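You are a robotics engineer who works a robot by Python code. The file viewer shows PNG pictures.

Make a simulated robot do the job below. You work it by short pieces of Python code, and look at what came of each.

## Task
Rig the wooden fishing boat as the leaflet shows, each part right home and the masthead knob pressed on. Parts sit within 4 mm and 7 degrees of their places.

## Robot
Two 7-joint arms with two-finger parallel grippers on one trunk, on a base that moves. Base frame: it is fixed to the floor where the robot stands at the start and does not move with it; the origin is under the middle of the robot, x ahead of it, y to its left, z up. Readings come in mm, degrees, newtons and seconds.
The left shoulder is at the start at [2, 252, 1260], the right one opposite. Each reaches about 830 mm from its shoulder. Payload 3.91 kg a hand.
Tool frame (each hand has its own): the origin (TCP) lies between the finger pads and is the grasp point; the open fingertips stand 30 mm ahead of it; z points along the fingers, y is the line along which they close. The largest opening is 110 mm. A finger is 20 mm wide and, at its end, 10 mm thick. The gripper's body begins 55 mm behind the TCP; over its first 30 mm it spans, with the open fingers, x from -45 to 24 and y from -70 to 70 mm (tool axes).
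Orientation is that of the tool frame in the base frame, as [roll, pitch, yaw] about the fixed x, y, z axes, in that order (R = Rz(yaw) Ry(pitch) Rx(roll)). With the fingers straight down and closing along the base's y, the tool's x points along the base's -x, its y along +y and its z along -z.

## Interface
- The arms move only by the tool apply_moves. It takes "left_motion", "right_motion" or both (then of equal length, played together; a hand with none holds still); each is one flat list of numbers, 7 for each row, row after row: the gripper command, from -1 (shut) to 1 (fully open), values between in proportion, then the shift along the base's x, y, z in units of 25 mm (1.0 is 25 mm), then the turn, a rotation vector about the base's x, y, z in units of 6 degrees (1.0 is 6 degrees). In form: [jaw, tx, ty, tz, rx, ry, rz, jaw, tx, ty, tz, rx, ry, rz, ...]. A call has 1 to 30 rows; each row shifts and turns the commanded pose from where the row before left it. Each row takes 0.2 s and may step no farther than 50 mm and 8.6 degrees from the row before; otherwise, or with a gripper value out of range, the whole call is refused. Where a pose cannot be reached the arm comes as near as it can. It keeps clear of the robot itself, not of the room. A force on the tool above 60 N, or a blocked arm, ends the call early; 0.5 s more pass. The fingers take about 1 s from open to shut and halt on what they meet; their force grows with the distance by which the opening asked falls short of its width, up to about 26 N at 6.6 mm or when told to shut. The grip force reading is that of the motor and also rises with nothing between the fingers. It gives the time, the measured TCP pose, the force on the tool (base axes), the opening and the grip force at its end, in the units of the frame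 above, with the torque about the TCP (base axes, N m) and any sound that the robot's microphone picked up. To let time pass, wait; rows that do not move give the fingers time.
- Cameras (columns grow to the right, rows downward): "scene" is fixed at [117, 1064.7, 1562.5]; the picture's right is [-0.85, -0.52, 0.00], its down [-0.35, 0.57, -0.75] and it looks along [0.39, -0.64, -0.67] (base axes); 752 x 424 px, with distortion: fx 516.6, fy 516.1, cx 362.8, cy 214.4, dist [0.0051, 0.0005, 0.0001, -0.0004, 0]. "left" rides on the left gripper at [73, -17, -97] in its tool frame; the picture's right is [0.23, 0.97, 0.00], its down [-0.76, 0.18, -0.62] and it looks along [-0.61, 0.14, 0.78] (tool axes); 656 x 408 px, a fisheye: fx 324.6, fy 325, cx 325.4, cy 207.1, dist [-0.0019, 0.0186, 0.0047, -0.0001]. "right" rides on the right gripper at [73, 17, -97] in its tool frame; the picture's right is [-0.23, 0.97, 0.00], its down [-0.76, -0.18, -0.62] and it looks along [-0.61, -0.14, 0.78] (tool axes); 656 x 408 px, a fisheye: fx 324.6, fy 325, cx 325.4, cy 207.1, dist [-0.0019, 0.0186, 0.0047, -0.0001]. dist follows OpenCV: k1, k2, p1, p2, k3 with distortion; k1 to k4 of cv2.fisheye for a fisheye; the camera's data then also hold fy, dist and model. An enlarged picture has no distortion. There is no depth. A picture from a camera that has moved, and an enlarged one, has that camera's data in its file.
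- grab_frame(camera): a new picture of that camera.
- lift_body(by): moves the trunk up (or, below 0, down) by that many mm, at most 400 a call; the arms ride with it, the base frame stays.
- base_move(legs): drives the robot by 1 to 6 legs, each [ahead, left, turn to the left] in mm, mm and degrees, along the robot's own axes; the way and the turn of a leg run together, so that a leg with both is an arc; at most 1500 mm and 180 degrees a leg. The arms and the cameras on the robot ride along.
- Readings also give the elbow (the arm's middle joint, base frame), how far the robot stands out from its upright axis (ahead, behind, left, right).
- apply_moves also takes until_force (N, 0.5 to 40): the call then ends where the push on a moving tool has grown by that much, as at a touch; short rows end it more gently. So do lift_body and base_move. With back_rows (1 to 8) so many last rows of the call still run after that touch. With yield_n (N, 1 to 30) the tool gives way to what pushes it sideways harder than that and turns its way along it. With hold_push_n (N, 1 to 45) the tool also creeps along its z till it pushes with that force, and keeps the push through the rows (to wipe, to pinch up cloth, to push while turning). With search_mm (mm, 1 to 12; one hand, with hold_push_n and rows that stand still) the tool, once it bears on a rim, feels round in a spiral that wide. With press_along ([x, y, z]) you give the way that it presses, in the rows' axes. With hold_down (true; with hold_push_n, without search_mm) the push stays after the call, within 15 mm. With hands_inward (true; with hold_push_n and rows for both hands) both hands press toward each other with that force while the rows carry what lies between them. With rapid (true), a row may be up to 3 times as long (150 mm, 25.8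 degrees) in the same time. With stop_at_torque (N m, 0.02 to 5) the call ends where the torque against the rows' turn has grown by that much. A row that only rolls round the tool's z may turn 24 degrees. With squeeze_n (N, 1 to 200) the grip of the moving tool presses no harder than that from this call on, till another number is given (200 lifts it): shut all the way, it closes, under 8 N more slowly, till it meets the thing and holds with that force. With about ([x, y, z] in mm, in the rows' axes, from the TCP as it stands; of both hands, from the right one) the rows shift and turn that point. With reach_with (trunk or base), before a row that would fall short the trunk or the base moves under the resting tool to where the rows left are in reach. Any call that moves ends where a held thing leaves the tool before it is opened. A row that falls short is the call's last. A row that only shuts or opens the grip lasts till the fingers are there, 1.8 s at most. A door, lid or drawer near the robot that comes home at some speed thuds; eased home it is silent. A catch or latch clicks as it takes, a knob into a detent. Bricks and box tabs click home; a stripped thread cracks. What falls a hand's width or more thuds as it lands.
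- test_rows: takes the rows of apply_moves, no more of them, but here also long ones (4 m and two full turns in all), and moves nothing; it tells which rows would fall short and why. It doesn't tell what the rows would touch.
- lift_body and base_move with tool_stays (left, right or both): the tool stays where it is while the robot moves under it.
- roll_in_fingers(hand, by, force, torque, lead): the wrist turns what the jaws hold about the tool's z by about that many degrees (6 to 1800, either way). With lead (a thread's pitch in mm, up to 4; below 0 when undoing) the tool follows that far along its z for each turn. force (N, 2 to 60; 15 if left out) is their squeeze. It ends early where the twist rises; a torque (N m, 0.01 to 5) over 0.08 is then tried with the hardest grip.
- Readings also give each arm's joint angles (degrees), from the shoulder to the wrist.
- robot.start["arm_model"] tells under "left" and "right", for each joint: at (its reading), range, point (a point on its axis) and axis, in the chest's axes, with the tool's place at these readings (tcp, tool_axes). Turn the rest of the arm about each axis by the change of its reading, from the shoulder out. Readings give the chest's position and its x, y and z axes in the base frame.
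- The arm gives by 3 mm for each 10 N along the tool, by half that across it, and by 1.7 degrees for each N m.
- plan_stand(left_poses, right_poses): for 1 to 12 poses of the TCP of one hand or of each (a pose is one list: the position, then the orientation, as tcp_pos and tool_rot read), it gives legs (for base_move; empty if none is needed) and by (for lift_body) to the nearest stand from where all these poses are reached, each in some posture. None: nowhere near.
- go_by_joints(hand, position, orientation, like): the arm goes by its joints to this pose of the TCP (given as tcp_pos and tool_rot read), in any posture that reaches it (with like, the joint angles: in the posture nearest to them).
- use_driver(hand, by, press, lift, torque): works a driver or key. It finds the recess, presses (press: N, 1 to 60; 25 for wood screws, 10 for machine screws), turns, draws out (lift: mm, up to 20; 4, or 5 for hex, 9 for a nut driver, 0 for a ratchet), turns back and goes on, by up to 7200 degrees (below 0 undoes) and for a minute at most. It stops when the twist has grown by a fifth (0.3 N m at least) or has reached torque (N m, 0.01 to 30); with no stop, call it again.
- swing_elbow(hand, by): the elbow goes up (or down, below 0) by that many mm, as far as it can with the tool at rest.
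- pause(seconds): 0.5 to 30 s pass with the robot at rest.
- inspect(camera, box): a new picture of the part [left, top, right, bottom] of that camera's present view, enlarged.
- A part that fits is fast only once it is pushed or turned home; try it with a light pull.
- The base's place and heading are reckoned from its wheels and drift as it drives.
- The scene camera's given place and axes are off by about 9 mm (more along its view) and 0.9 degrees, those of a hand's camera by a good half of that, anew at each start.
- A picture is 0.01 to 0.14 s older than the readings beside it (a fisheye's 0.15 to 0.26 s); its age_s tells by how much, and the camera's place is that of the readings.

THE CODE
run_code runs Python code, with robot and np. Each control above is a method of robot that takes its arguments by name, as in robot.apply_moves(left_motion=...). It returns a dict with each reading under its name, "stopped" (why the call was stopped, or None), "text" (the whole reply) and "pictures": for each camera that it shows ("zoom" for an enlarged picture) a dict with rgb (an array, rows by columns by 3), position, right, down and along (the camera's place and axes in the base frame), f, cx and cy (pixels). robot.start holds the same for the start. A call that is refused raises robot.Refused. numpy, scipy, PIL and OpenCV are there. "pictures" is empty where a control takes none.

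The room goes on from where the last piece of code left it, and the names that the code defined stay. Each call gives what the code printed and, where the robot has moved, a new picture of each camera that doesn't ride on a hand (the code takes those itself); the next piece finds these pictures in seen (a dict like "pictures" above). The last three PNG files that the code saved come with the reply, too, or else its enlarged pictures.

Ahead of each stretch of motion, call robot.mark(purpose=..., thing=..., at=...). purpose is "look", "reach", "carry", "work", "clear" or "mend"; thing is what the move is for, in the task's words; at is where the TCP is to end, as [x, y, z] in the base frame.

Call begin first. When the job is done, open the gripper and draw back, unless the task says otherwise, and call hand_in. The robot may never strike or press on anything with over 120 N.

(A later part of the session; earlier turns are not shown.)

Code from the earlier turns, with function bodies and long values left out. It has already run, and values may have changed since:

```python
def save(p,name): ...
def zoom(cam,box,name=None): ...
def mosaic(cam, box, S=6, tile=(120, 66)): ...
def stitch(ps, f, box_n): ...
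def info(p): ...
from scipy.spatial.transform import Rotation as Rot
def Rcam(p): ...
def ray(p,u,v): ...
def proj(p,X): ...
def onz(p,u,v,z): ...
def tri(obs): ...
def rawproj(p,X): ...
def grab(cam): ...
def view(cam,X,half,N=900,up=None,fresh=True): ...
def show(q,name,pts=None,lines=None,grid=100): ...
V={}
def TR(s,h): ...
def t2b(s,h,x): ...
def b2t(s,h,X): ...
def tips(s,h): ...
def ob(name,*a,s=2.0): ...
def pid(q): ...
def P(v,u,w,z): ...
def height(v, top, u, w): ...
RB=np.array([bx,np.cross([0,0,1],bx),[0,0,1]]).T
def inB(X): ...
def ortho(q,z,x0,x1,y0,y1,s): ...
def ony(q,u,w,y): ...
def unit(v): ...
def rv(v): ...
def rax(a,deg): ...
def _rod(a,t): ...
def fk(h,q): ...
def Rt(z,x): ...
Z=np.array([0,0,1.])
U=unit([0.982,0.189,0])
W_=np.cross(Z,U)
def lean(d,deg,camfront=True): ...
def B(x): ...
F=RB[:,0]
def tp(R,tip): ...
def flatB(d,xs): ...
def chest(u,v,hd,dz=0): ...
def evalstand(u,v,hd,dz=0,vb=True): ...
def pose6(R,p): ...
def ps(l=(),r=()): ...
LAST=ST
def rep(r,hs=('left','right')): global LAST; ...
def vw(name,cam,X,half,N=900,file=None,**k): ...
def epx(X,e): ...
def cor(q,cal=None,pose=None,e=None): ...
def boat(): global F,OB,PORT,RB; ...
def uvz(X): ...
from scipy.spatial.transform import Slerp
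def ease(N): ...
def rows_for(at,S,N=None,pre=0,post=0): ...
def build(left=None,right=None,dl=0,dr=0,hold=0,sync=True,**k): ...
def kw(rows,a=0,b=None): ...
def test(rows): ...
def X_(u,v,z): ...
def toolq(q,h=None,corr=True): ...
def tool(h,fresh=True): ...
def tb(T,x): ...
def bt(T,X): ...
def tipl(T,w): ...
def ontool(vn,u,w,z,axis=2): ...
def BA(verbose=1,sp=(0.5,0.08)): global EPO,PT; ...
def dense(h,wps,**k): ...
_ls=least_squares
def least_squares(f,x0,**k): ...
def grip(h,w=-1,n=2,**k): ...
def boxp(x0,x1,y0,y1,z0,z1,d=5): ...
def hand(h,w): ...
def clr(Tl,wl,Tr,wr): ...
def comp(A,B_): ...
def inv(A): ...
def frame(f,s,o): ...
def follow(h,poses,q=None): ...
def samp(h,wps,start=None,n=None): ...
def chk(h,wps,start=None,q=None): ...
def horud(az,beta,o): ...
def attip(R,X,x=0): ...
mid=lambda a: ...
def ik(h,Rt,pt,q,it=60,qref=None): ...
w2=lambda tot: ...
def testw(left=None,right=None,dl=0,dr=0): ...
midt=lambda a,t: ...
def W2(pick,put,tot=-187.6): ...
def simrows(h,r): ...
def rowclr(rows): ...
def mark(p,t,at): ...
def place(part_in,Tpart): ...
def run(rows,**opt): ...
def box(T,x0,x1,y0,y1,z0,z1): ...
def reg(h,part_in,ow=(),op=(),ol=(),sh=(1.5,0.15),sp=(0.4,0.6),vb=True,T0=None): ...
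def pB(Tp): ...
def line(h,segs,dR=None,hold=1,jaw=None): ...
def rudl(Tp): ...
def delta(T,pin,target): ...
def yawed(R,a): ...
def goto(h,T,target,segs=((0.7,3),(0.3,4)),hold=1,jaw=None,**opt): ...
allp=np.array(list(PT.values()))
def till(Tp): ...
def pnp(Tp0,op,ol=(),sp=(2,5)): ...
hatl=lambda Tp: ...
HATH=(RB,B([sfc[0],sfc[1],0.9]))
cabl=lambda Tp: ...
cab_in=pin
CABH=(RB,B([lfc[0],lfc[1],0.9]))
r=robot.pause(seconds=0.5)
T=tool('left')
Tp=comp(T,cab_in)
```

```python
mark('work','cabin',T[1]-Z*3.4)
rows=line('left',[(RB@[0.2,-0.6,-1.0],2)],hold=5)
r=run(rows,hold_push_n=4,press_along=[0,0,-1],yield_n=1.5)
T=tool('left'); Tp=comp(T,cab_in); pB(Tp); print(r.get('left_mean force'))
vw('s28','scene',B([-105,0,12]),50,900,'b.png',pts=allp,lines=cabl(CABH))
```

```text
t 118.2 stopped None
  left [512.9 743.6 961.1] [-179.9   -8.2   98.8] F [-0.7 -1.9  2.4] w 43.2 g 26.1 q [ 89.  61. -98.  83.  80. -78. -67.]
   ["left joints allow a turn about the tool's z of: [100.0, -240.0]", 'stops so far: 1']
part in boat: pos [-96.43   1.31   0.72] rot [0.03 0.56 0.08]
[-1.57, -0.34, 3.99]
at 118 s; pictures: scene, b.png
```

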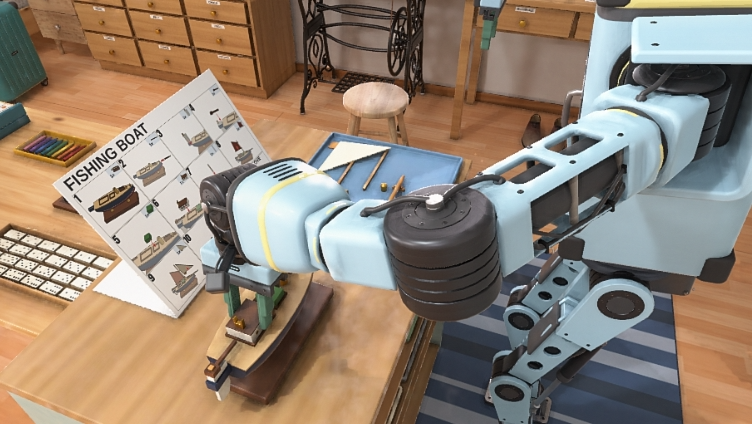

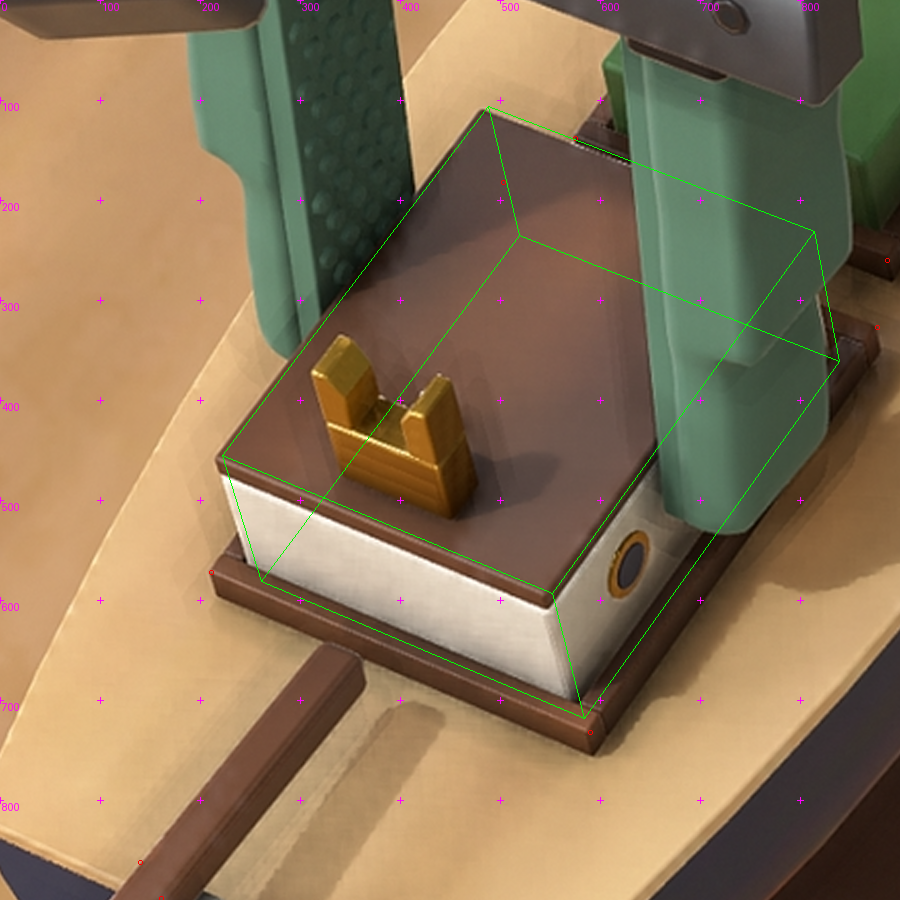

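```python
T=tool('left'); mark('clear','cabin',T[1]+Z*55)
grip('left',54,n=2)
# mast axis from silhouette mid-points in earlier views
def mastfit(obs,x0):
    def res(x):
        r=[]; A_=X_(x[0],100,x[1]); B2=X_(x[2],320,x[3]); ax=unit(B2-A_)
        for v,u,w in obs:
            o,d=ray(cor(V[v]),u,w); n=unit(np.cross(d,ax)); r.append(abs((A_-o)@n)-x[4])
        return np.array(r)
    s=_ls(res,x0); print(s.x,np.round(s.fun,2)); return s.x
mo=[('l3',429,3),('l3',522,3),('l3',60,1090),('l3',162,1100),('l3',288,420),('l3',380,440),('r2',0,562),('r2',195,1000),('r2',266,970),('r2',3,376),('l_tray1',300,553),('l_tray1',300,598),('l_tray1',620,555),('l_tray1',620,600),
    ('s_tray1',531,60),('s_tray1',574,74),('s_tray1',289,515),('s_tray1',330,532),('r_tray2',800,514),('r_tray2',800,560),('r_tray2',650,552),('r_tray2',650,598),('r1t',1000,229),('r1t',1000,306),('r1t',700,338),('r1t',720,405)]
mx=mastfit(mo,[570.5,836.3,570.5,836.3,4.75])
print(uvz(P('l3',103,1155,836.3)),uvz(P('r2',236,1028,836.3)),uvz(P('l_tray1',658,577,836.3)),'tip',uvz(P('r1t',483,453,836.3)),uvz(P('l22',928,170,836.3)))
```

```text
t 119.0 stopped None
  left [513.4 745.3 959.8] [180.   -8.1  98.9] F [0.4 0.5 0.5] w 54.3 g 0.1 q [ 88.  61. -98.  83.  80. -78. -67.]
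   ["left joints allow a turn about the tool's z of: [100.0, -240.0]", 'stops so far: 1']
[569.35 838.28 570.55 836.57   4.59] [ 0.16 -0.35  0.13  0.23  0.1   0.03 -0.02 -0.43  0.51 -1.06  0.13  0.01 -0.19  0.03  0.42  0.09 -0.25 -0.19  0.08  0.87  0.88 -0.21  0.   -0.43
 -0.16 -0.39]
[569.45 321.35 836.3 ] [571.81 322.12 836.3 ] [570.7  320.25 836.3 ] tip [569.59  94.64 836.3 ] [570.13  93.34 836.3 ]
at 119 s; pictures: scene
```

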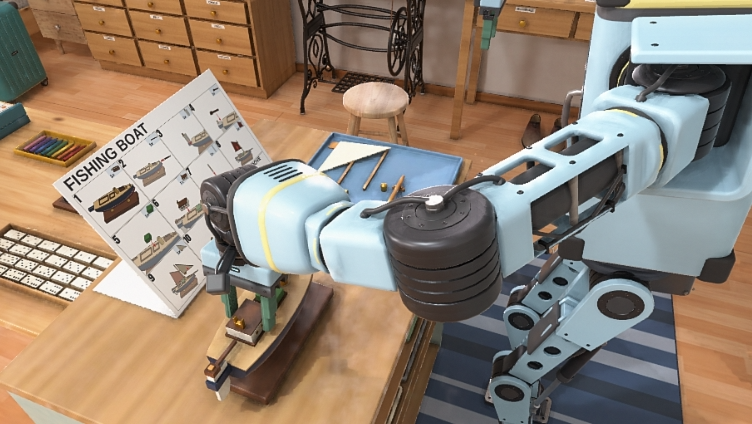

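```python
Rm=lean(W_,30); pick=attip(Rm,X_(570.2,260,831.0))
wl=[(T[0],T[1]+Z*62,None,28),(lean(-F,18),X_(590,440,1030),30),(Rm,pick[1]+Z*85,26),(Rm,pick[1]+Z*26,26,20)]
rows=build(left=wl,hold=2,w=8.4,v=44); test(rows); S_=rowclr(rows)
print([np.round(inB(tb(l[:2],[0,0,30]))).tolist() for l in S_['left']])
Rmp=Rt(U*np.cos(np.radians(30))-Z*0.5,-Z)
testw(left=[w[:2] for w in wl]+[pick,(Rm,pick[1]+Z*50),attip(Rmp,B([0,0,130])),attip(Rmp,B([0,0,62]))])
mark('reach','mast',pick[1]); r=run(rows)
T=tool('left'); vw('l29','left',X_(570,280,836),55,1200,'a.png',pts=allp,lines=tipl(T,26)+[[X_(570.2+s,200,836.8),X_(570.2+s,321,836.8)] for s in (-4.75,4.75)])
vw('s29','scene',X_(570,215,836),90,1100,'b.png',pts=allp)
```

```text
19 rows: every row is in reach
hand clearance [749, 748, 730, 700, 655, 606, 557, 508, 459, 411, 363, 320, 291, 276, 274, 276, 277, 277, 277]
[[-93.0, 1.0, 20.0], [-93.0, 1.0, 44.0], [-77.0, -3.0, 62.0], [-52.0, -9.0, 73.0], [-16.0, -18.0, 78.0], [24.0, -28.0, 79.0], [63.0, -38.0, 79.0], [102.0, -45.0, 74.0], [140.0, -50.0, 63.0], [178.0, -53.0, 47.0], [215.0, -56.0, 30.0], [249.0, -58.0, 13.0], [272.0, -60.0, -5.0], [285.0, -61.0, -23.0], [288.0, -61.0, -42.0], [288.0, -61.0, -57.0], [288.0, -61.0, -61.0], [288.0, -61.0, -61.0], [288.0, -61.0, -61.0]]
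every row is in reach
t 122.9 stopped None
  left [512.6 349.8 882.8] [-179.6  -30.1  100.8] F [ 0.5 -0.1  0.4] w 26.8 g 0.0 q [  82.    6. -109.   80.   74.  -98.  -10.]
   ["left joints allow a turn about the tool's z of: [160.0, -190.0]", 'stops so far: 1']
at 123 s; pictures: scene, a.png, b.png
```

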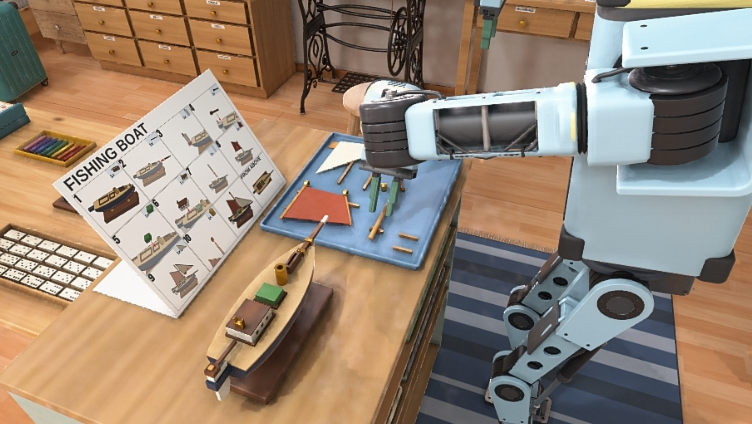

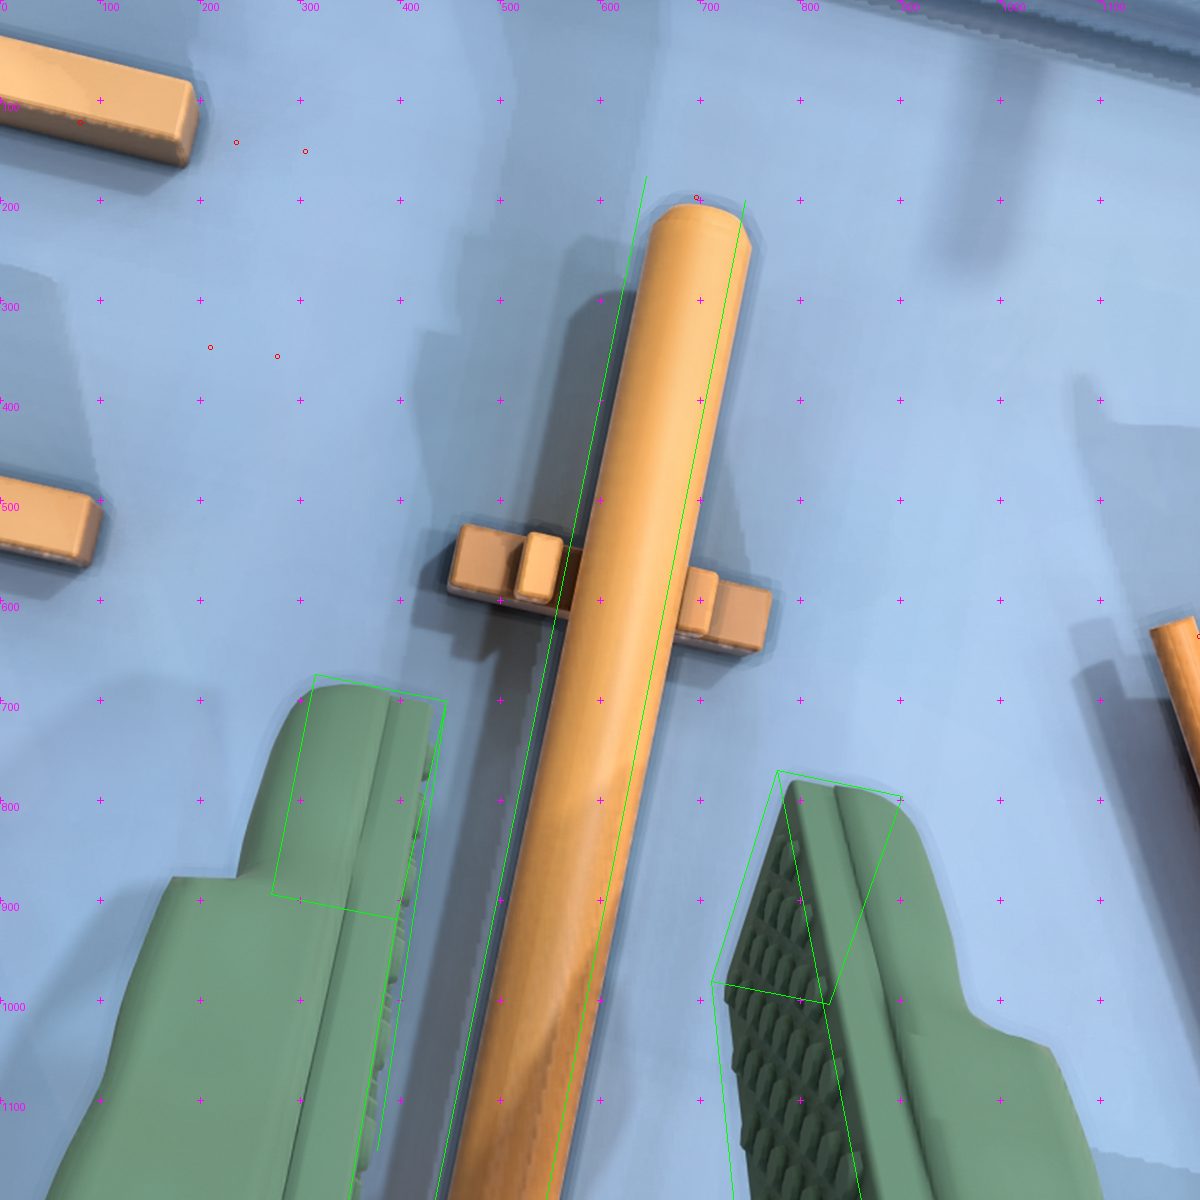

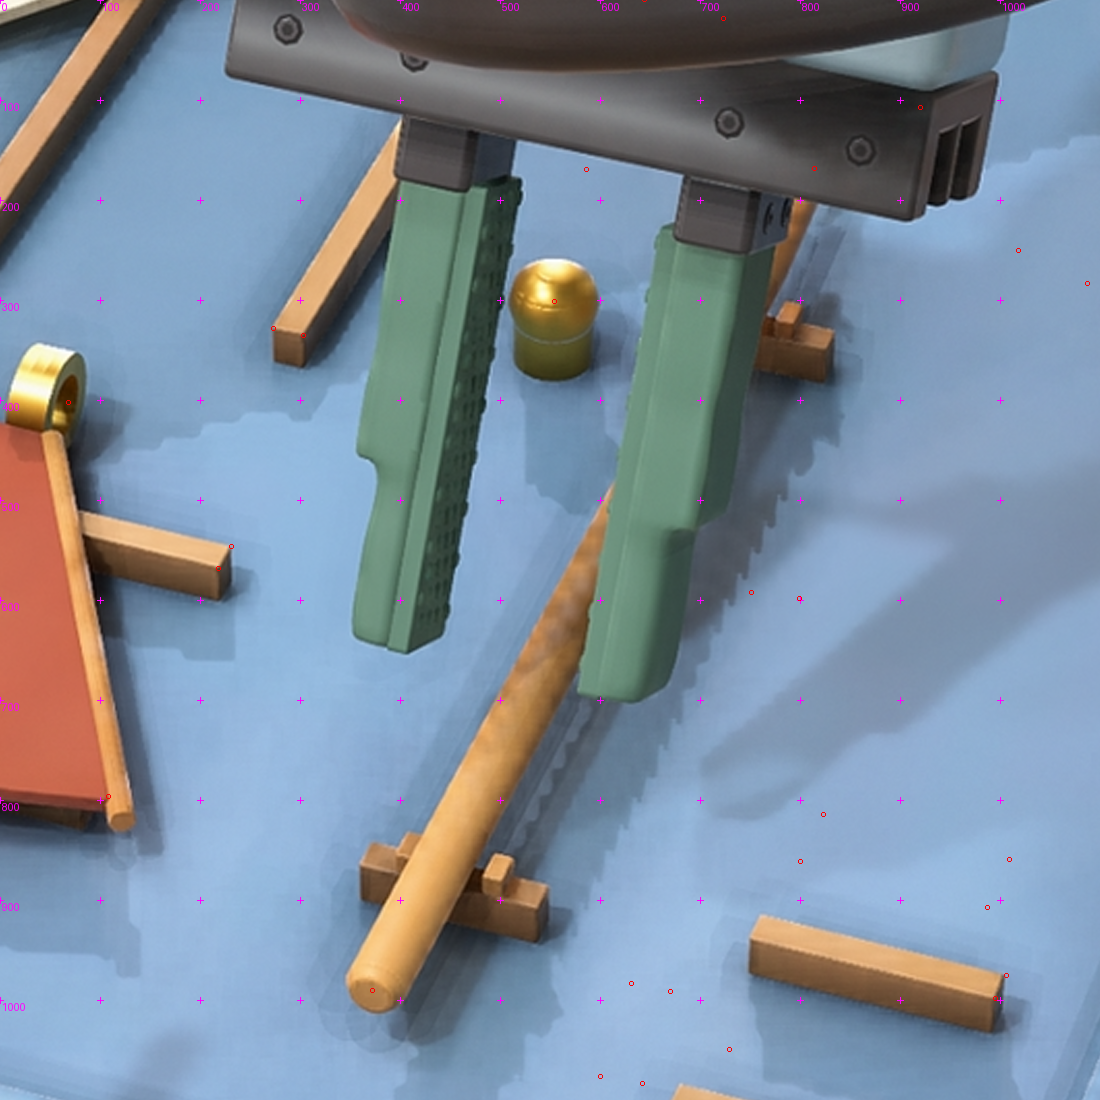

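```python
m=(P('l29',585,545,836.5)+P('l29',688,567,836.5))/2; m2=(P('l29',452,1190,836.5)+P('l29',558,1195,836.5))/2; ft=P('l29',703,217,836.5); print(uvz(m),uvz(m2),uvz(ft),uvz(tb(T,[0,0,30])))
md=unit(m-m2); g=ft-md*60; g[2]=831.0; pick=attip(lean(md,30),g)
r=goto('left',T,pick,segs=((0.8,3),(0.2,3)),hold=0,until_force=4)
if not r['stopped']:
    grip('left',n=3)
    T=tool('left'); vw('l30','left',tb(T,[25,0,42]),45,1100,'a.png',pts=allp,lines=tipl(T,LAST['left_gripper_width']))
    vw('s30','scene',X_(570,215,836),90,1100,'b.png',pts=allp)
```

```text
[571.57 286.22 836.5 ] [571.31 229.09 836.5 ] [571.38 318.58 836.5 ] [569.77 259.97 856.25]
t 124.8 stopped None
  left [515.2 347.6 856.9] [179.7 -30.4 101.2] F [ 0.2 -0.5 -0.2] w 26.8 g 0.2 q [  80.    4. -110.   76.   72.  -96.  -10.]
   ["left joints allow a turn about the tool's z of: [160.0, -190.0]", 'stops so far: 1']
t 125.7 stopped None
  left [515.2 347.6 856.9] [179.7 -30.4 101.2] F [ 0.1 -1.2  0.1] w 8.3 g 26.4 q [  80.    4. -110.   76.   72.  -96.  -10.]
   ["left joints allow a turn about the tool's z of: [160.0, -190.0]", 'stops so far: 1']
at 126 s; pictures: scene, a.png, b.png
```

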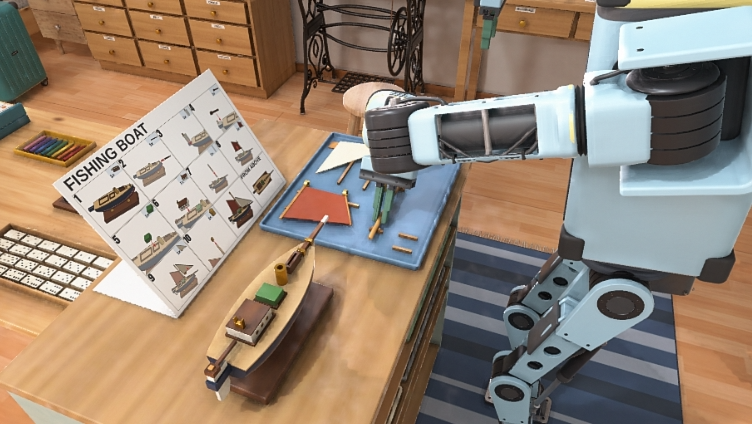

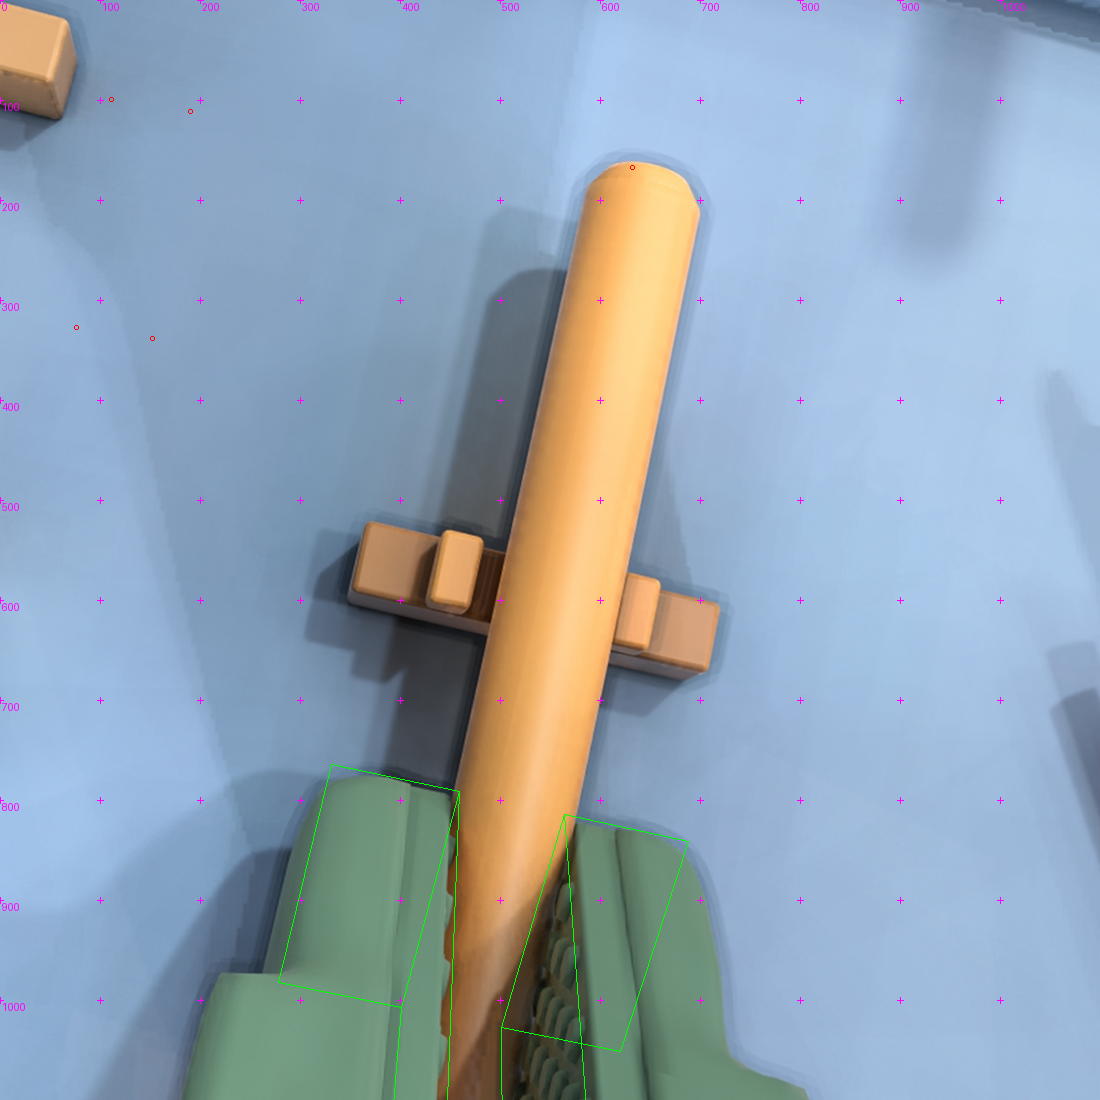

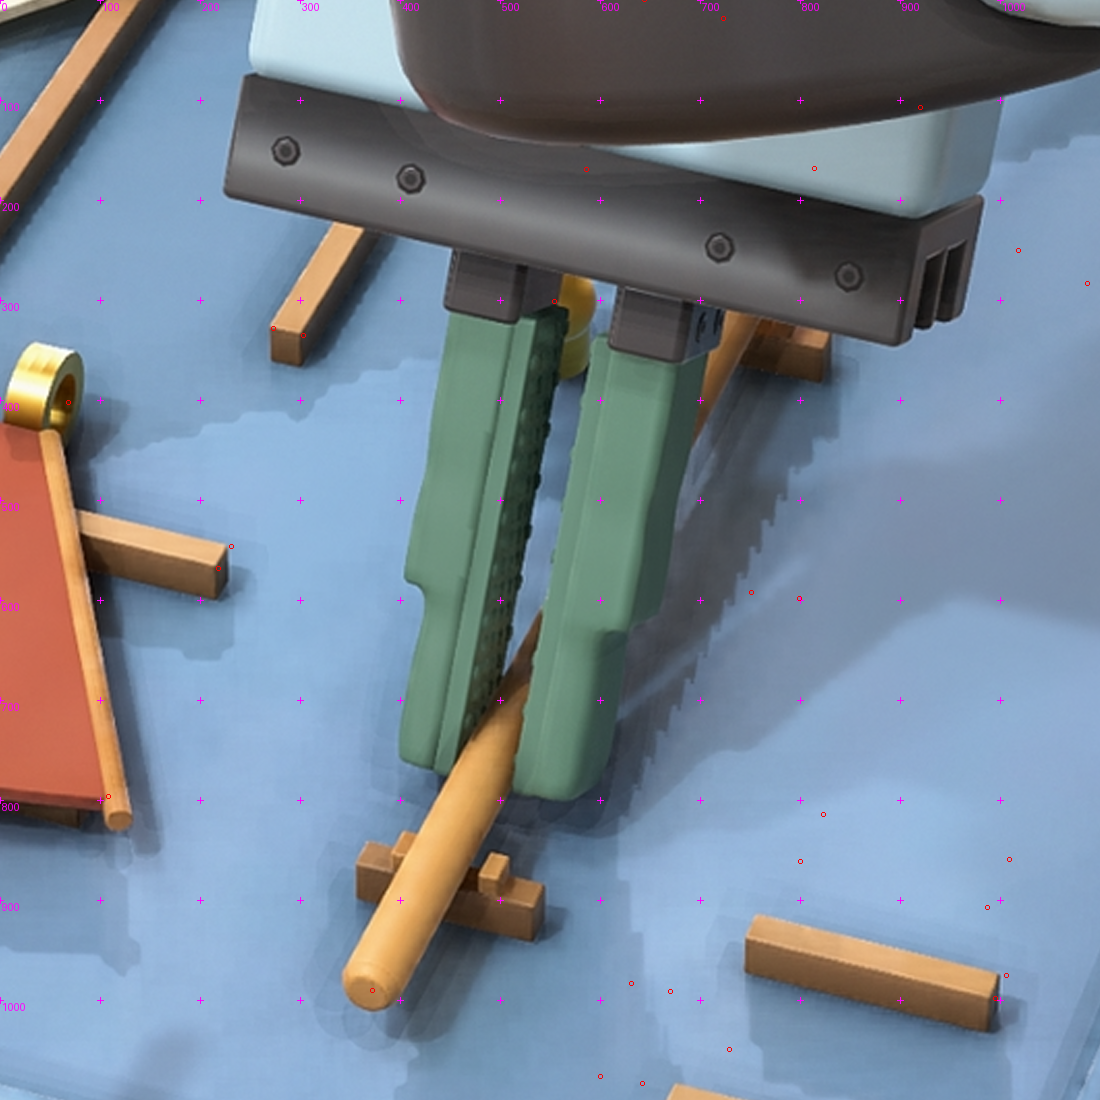

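```python
m=(P('l30',586,195,836.5)+P('l30',698,218,836.5))/2; m2=(P('l30',460,770,836.5)+P('l30',580,795,836.5))/2; ft=P('l30',646,177,836.5); md=unit(m-m2); print(uvz(md),uvz(ft),np.linalg.norm(P('l30',586,195,836.5)-P('l30',698,218,836.5)))
MAST0=frame(-Z,-md,ft); mast_in=comp(inv(T),MAST0); print(mast_in)
RM=np.array([U,W_,Z]).T; stp=inB(PT['step']); print(stp)
pre=place(mast_in,(RM,B(stp+[0,0,7])))
sl=Slerp([0,1],Rot.from_matrix([T[0],pre[0]]))
wl=[(T[0],T[1]+Z*45,None,22),(sl(0.55).as_matrix(),X_(580,380,1045)),(pre[0],pre[1]+Z*28-U*8-W_*15),(pre[0],pre[1],None,12)]
rows=build(left=wl,hold=2,w=8.0,v=40); test(rows); S_=rowclr(rows)
for l in S_['left'][::2]:
    Tp=comp(l[:2],mast_in); print(inB(Tp[1]),uvz(tb(Tp,[0,0,226])),round(tb(l[:2],hand('left',9))[:,2].min()))
testw(left=[w[:2] for w in wl]+[(pre[0],pre[1]-Z*45)])
```

```text
[0. 1. 0.] [571.71 319.84 836.5 ] 9.489740050823512
(array([[-0.5 , -0.01, -0.86],
       [-0.  ,  1.  , -0.  ],
       [ 0.86,  0.  , -0.5 ]]), array([55.27,  0.27, 56.25]))
[-0.    0.03 34.21]
24 rows: every row is in reach
hand clearance [279, 276, 285, 303, 329, 356, 385, 412, 432, 452, 473, 496, 521, 547, 572, 598, 623, 641, 654, 662, 666, 667, 667, 667]
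[227.71 -61.7  -75.22] [571.    93.84 843.22] 833
[220.43 -63.57 -39.02] [578.32 101.52 888.7 ] 872
[198.46 -68.36 -13.71] [599.97 129.65 945.74] 905
[174.21 -71.38   7.92] [ 621.54  171.02 1008.13] 939
[152.1  -71.05  30.58] [ 636.52  219.54 1071.08] 973
[129.7  -66.31  50.87] [ 645.02  275.69 1128.23] 1001
[101.44 -54.56  57.89] [ 649.61  342.42 1165.92] 1016
[ 69.45 -38.04  59.58] [ 648.57  414.82 1189.84] 1024
[ 36.65 -19.66  64.09] [ 640.84  486.31 1206.37] 1024
[12.41 -6.24 59.51] [ 636.32  531.03 1203.93] 1010
[ 1.37 -0.64 43.72] [ 640.11  544.07 1188.15] 993
[-0.    0.03 41.21] [ 640.83  545.42 1185.65] 991
every row is in reach
at 126 s; pictures: scene
```

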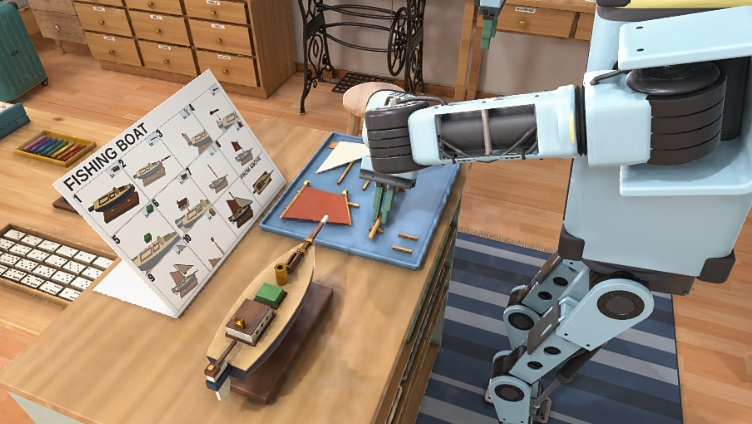

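```python
mark('carry','mast',pre[1]); r=run(rows)
T=tool('left'); Tp=comp(T,mast_in); print(inB(Tp[1]),inB(tb(Tp,[0,0,226])))
def circ(T,r,z): return [tb(T,[[r*np.cos(a),r*np.sin(a),z] for a in np.linspace(0,2*np.pi,33)])]
STEP=(RM,PT['step'])
mastl=lambda Tp: [tb(Tp,[[0,0,0],[0,0,226]])]+circ(Tp,4.75,1.2)+circ(Tp,3.6,0)
vw('l31','left',B(stp+[0,0,8]),42,1100,'a.png',pts=allp,lines=mastl(Tp)+circ(STEP,5.15,0)+circ(STEP,9.6,0))
vw('s31','scene',B(stp+[0,0,10]),35,900,'b.png',pts=allp,lines=mastl(Tp)+circ(STEP,5.15,0)+circ(STEP,9.6,0))
vw('s31t','scene',tb(Tp,[0,0,200]),40,900,'c.png',lines=mastl(Tp))
```

```text
t 130.6 stopped None
  left [ 505.7  653.3 1037. ] [ 179.7   59.9 -169.2] F [ 0.1 -0.3  0.1] w 8.3 g 25.5 q [ 70.  82. -88. 128.   8. -47.  84.]
   ["left joints allow a turn about the tool's z of: [270.0, -90.0]", 'stops so far: 1']
[-1.58 -0.92 41.88] [  0.07  -1.24 267.88]
at 131 s; pictures: scene, a.png, b.png, c.png
```

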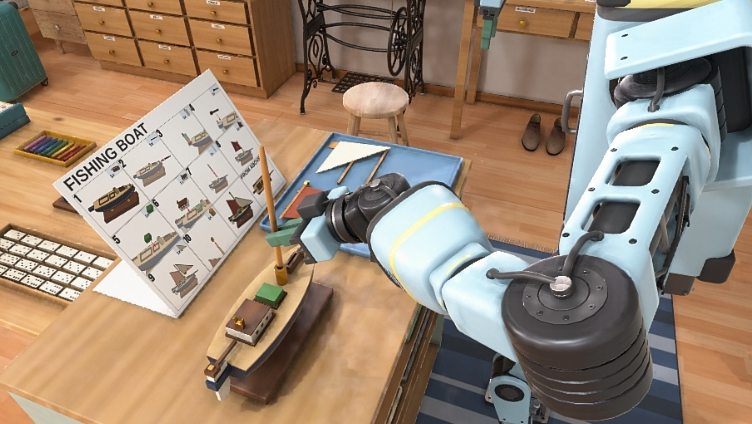

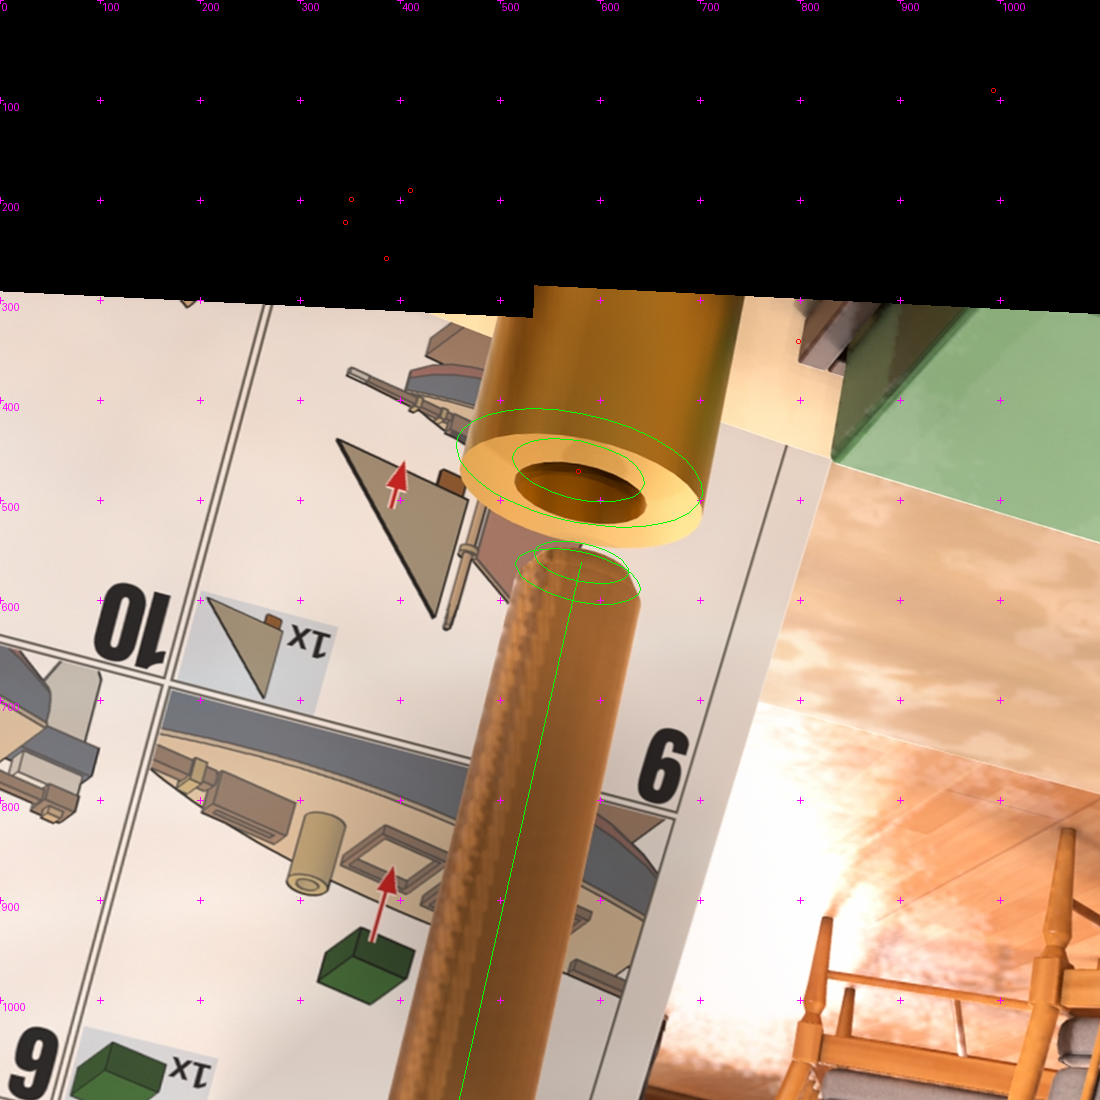

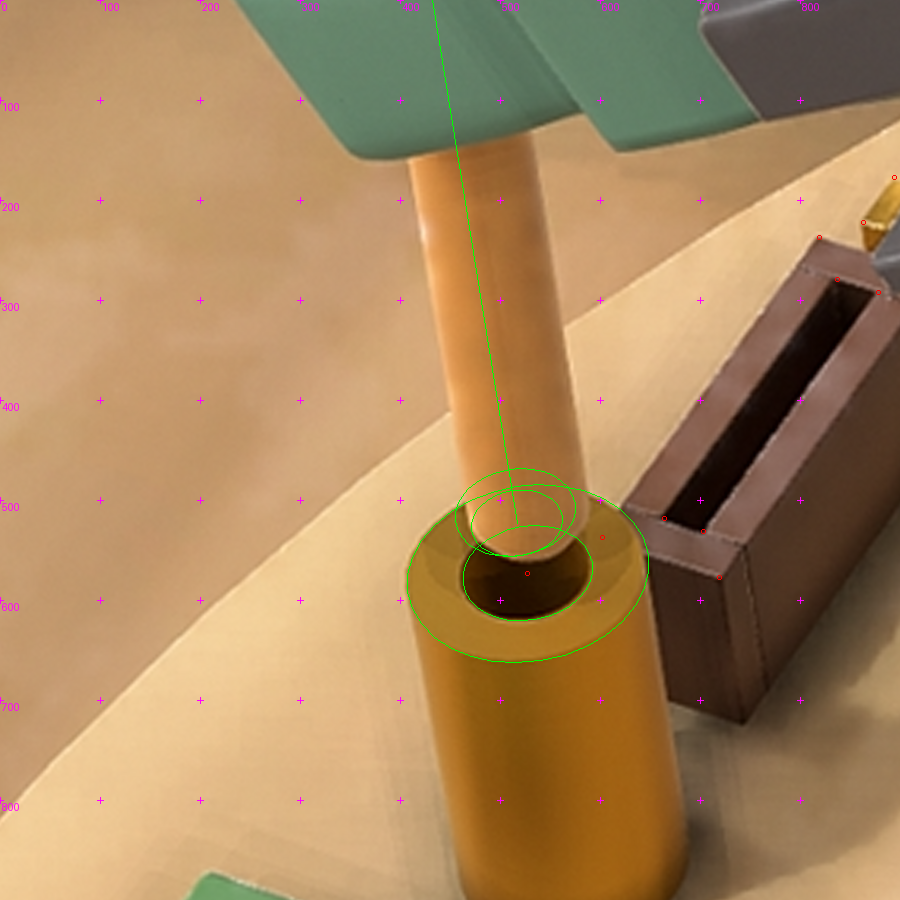

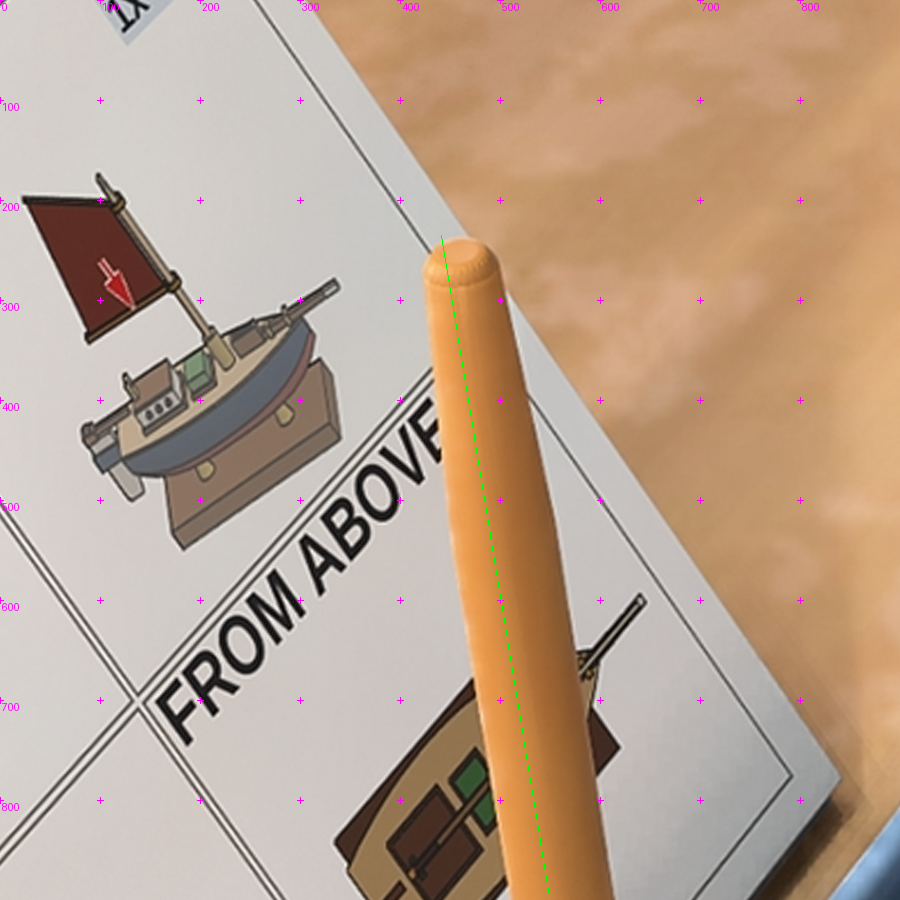

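```python
A0,A1=[0,0,0],[0,0,226]
ow=[('l31',581,492,'step'),('l31',831,461,tb(HATH,[13.8,17.6,15])),('l31',799,361,'sf1')]
op=[('l31',581,567,[0,0,0]),('s31',529,528,[0,0,0]),('s31t',461,255,[0,0,226])]
ol=[('l31',574,605,A0,A1),('l31',462.5,1095,A0,A1),('s31',474.5,170,A0,A1),('s31',524,480,A0,A1),('s31t',559.5,880,A0,A1)]
T,pin,Tp=reg('left',mast_in,ow,op,ol,sp=(0.4,0.2,0.4,0.2,0.4,0.1)); print(inB(Tp[1]),inB(tb(Tp,[0,0,226])))
```

```text
hand corr [-0.86 -0.59 -1.25 -0.14 -0.01  0.04] in-hand corr [ 0.14  0.05  0.26 -0.18 -0.34 -0.  ] other [0. 0. 0.] 
res px [-1, 1, 2, -1, 0, 0, 0, 0, 2, 2, -1, -1, -2, 1, 1, 1, -1]
[-1.03 -1.74 40.89] [ -0.59  -3.36 266.88]
at 131 s; pictures: none, as the robot has not moved
```

```python
mast_in=pin
Rf=rv(np.cross(Tp[0][:,2],Z))@Tp[0]
d,w=delta(T,pin,(Rf,B([0,0,36.5]))); print(RB.T@d,w)
mark('carry','mast',place(pin,(Rf,B([0,0,0.9])))[1])
r=run(line('left',[(d,4),(-Z*6,6),(-Z*26,7),(-Z*5,6)],dR=w,hold=2),until_force=3.5)
T=tool('left'); Tp=comp(T,mast_in); print(inB(Tp[1]),inB(tb(Tp,[0,0,226])))
vw('l32','left',B(stp+[0,0,0]),42,900,'a.png',pts=allp,lines=mastl(Tp)+circ(STEP,5.15,0))
vw('s32','scene',B(stp+[0,0,0]),45,800,'b.png',pts=allp,lines=mastl(Tp)+circ(STEP,5.15,0)+circ(STEP,9.6,0))
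```

```text
[ 0.88  2.29 -4.24] [-0.17  0.39 -0.  ]
t 135.8 stopped None
  left [508.1 652.7 994.9] [-179.9   59.4 -168.8] F [-0.8  0.2 -0.4] w 8.3 g 26.5 q [ 68.  79. -93. 124.  -0. -46.  91.]
   ["left joints allow a turn about the tool's z of: [280.0, -90.0]", 'stops so far: 1']
[1.84 1.4  0.51] [  2.05   1.12 226.51]
at 136 s; pictures: scene, a.png, b.png
```

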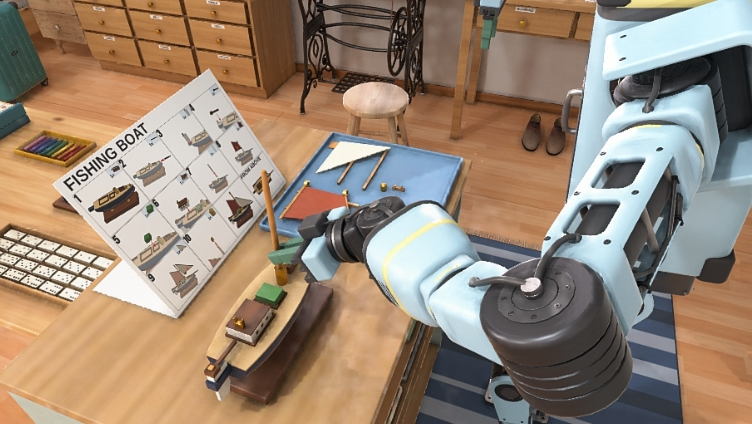

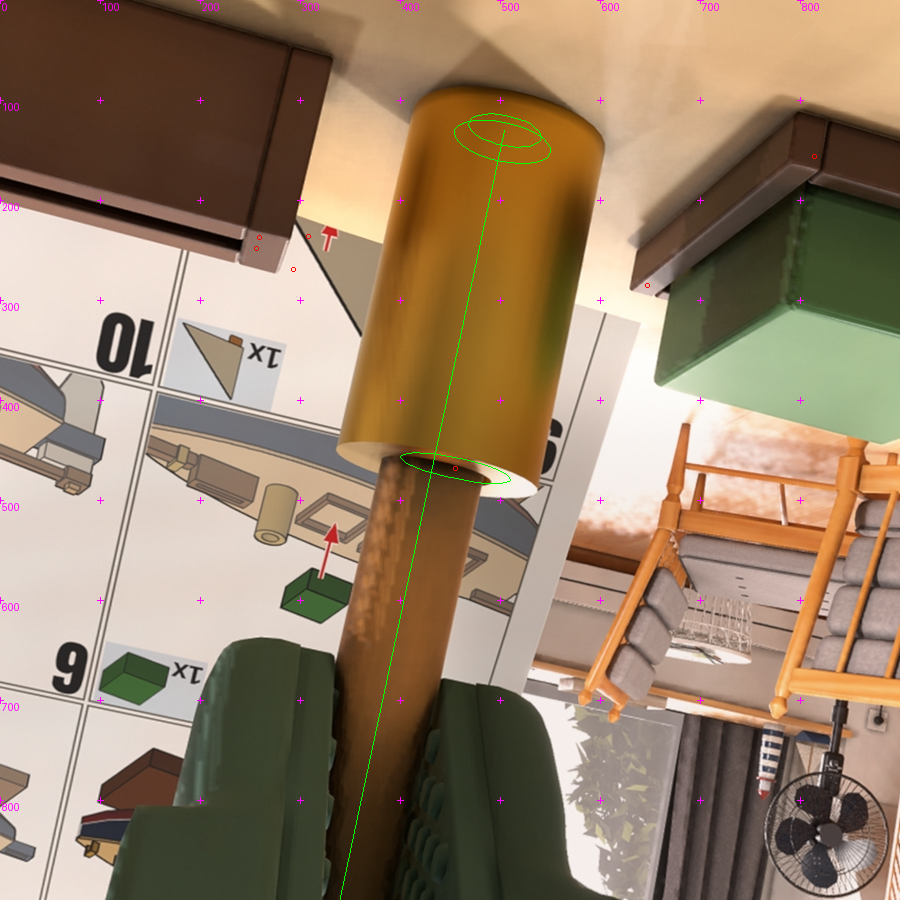

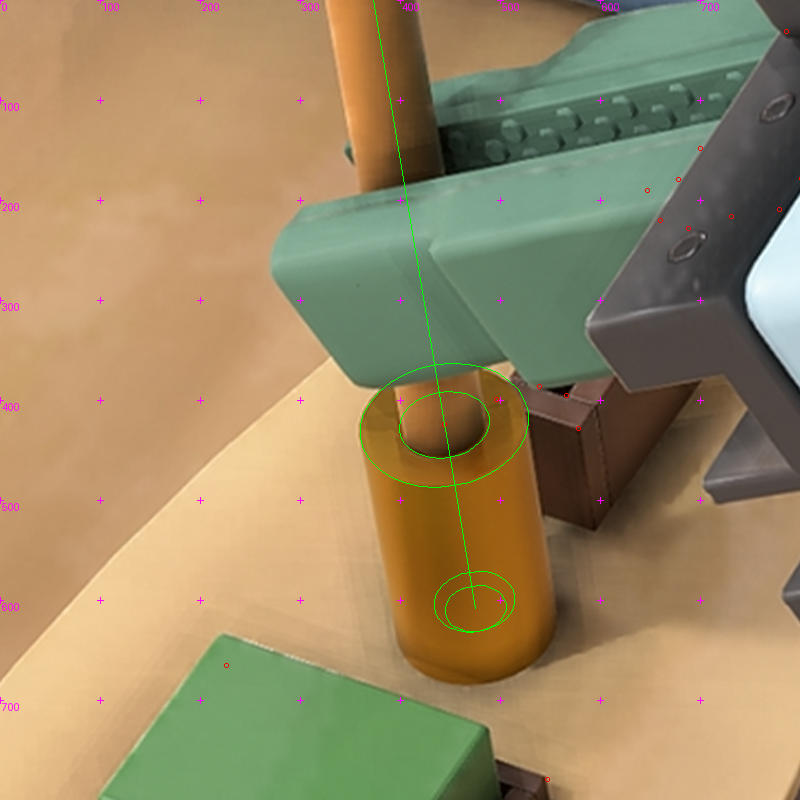

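```python
mark('work','mast',T[1]-Z*1)
r=run(line('left',[],hold=5),hold_push_n=5,press_along=[0,0,-1],yield_n=2); print(r.get('left_mean force'))
T=tool('left'); Tp=comp(T,mast_in); print(inB(Tp[1]),inB(tb(Tp,[0,0,226])))
vw('s33t','scene',B([0,0,205]),40,800,'c.png',lines=[[B([0,0,100]),B([0,0,226.9])]])
```

```text
t 137.0 stopped None
  left [507.8 652.5 994.8] [ 179.8   59.7 -168.9] F [-0.3  0.2  4.8] w 8.3 g 26.0 q [ 68.  79. -92. 124.  -1. -46.  91.]
   ["left joints allow a turn about the tool's z of: [280.0, -90.0]", 'stops so far: 1']
[-0.6, 0.33, 4.85]
[0.44 1.24 0.93] [  0.55   0.11 226.93]
at 137 s; pictures: scene, c.png
```

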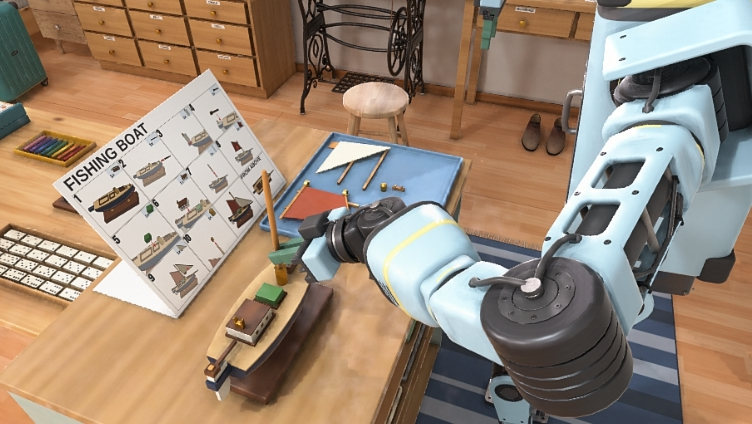

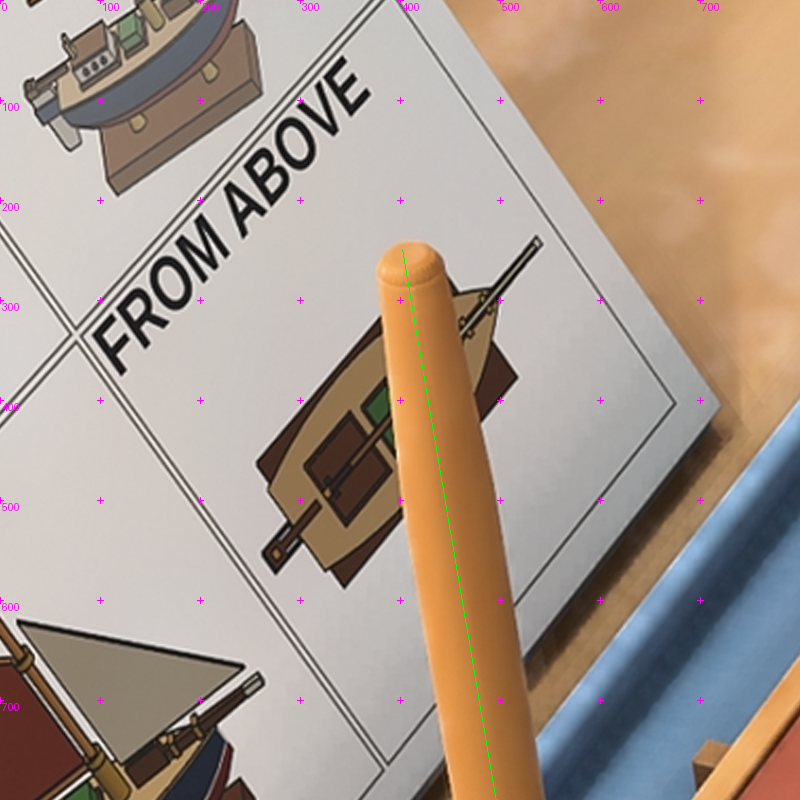

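```python
for n in ['ringG','ringB','clew','peak','mtack','be1','be2','mb1']: print(n,uvz(PT[n]))
SAIL0=frame(-W_,-U,X_(775.2,200.3,834.2))
def a_s(a,s,n=0): return np.array([-a,n,s],float)
def Bsail(tilt=45,cross=119,depth=33):
    t=np.radians(tilt); z=np.array([np.sin(t),0,-np.cos(t)]); x=np.array([np.cos(t),0,np.sin(t)])
    a=120-(cross-7.3)*29/141; tip=a_s(a,cross)+z*depth; return Rt(z,x),tip-30*z
B_in_s=Bsail(); print(B_in_s[1]+30*B_in_s[0][:,2])
def Asail(leanv,camfront,yaw=-4):
    R=lean(rax(Z,yaw)@U,leanv,camfront); return attip(R,X_(707.5,260,829.8))
sailpts=np.array([a_s(9.5+(120-s*29/141-9.5)*k,s) for s in np.linspace(7,148,30) for k in np.linspace(0,1,20) if s<=100+48*k]+[a_s(a,4.5) for a in range(0,130,4)]+[a_s(9.7*np.cos(t),s,9.7*np.sin(t)) for t in np.linspace(0,6.3,12) for s in (0,8,96,104)])
for lv in (10,20):
  for cf in (False,True):
    Apk=Asail(lv,cf); print(lv,cf,'clear',round(clr(comp(SAIL0,B_in_s),20,Apk,98),1),round(clr(comp(SAIL0,(B_in_s[0],B_in_s[1]-40*B_in_s[0][:,2])),20,Apk,98),1),end=' ')
    testw(right=[(Apk[0],Apk[1]+Z*80-U*30),Apk])
```

```text
ringG [669.44 199.95 834.68]
ringB [765.94 199.2  834.83]
clew [766.99 319.08 835.46]
peak [625.72 290.34 835.18]
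mtack [767.05 208.93 835.61]
be1 [772.22 326.69 837.47]
be2 [767.51 325.89 836.44]
mb1 [631.39 221.92 831.13]
[-73.69   0.    95.67]
10 False clear 20.8 35.7 right hand would fall short: row 2 (row 2: the arm would meet the robot's body; short by 24.0 mm and 0.0 degrees; the last pose is in reach with the trunk moved by -100.0 mm; with reach_with the robot looks for a place from which the rows are in reach)
10 True clear 23.5 35.7 right hand would fall short: row 2 (row 2: the arm would meet the robot's body; short by 26.0 mm and 0.0 degrees; the last pose is in reach with the trunk moved by -100.0 mm; with reach_with the robot looks for a place from which the rows are in reach)
20 False clear 7.5 29.2 every row is in reach
20 True clear 12.7 29.2 every row is in reach
at 137 s; pictures: scene
```

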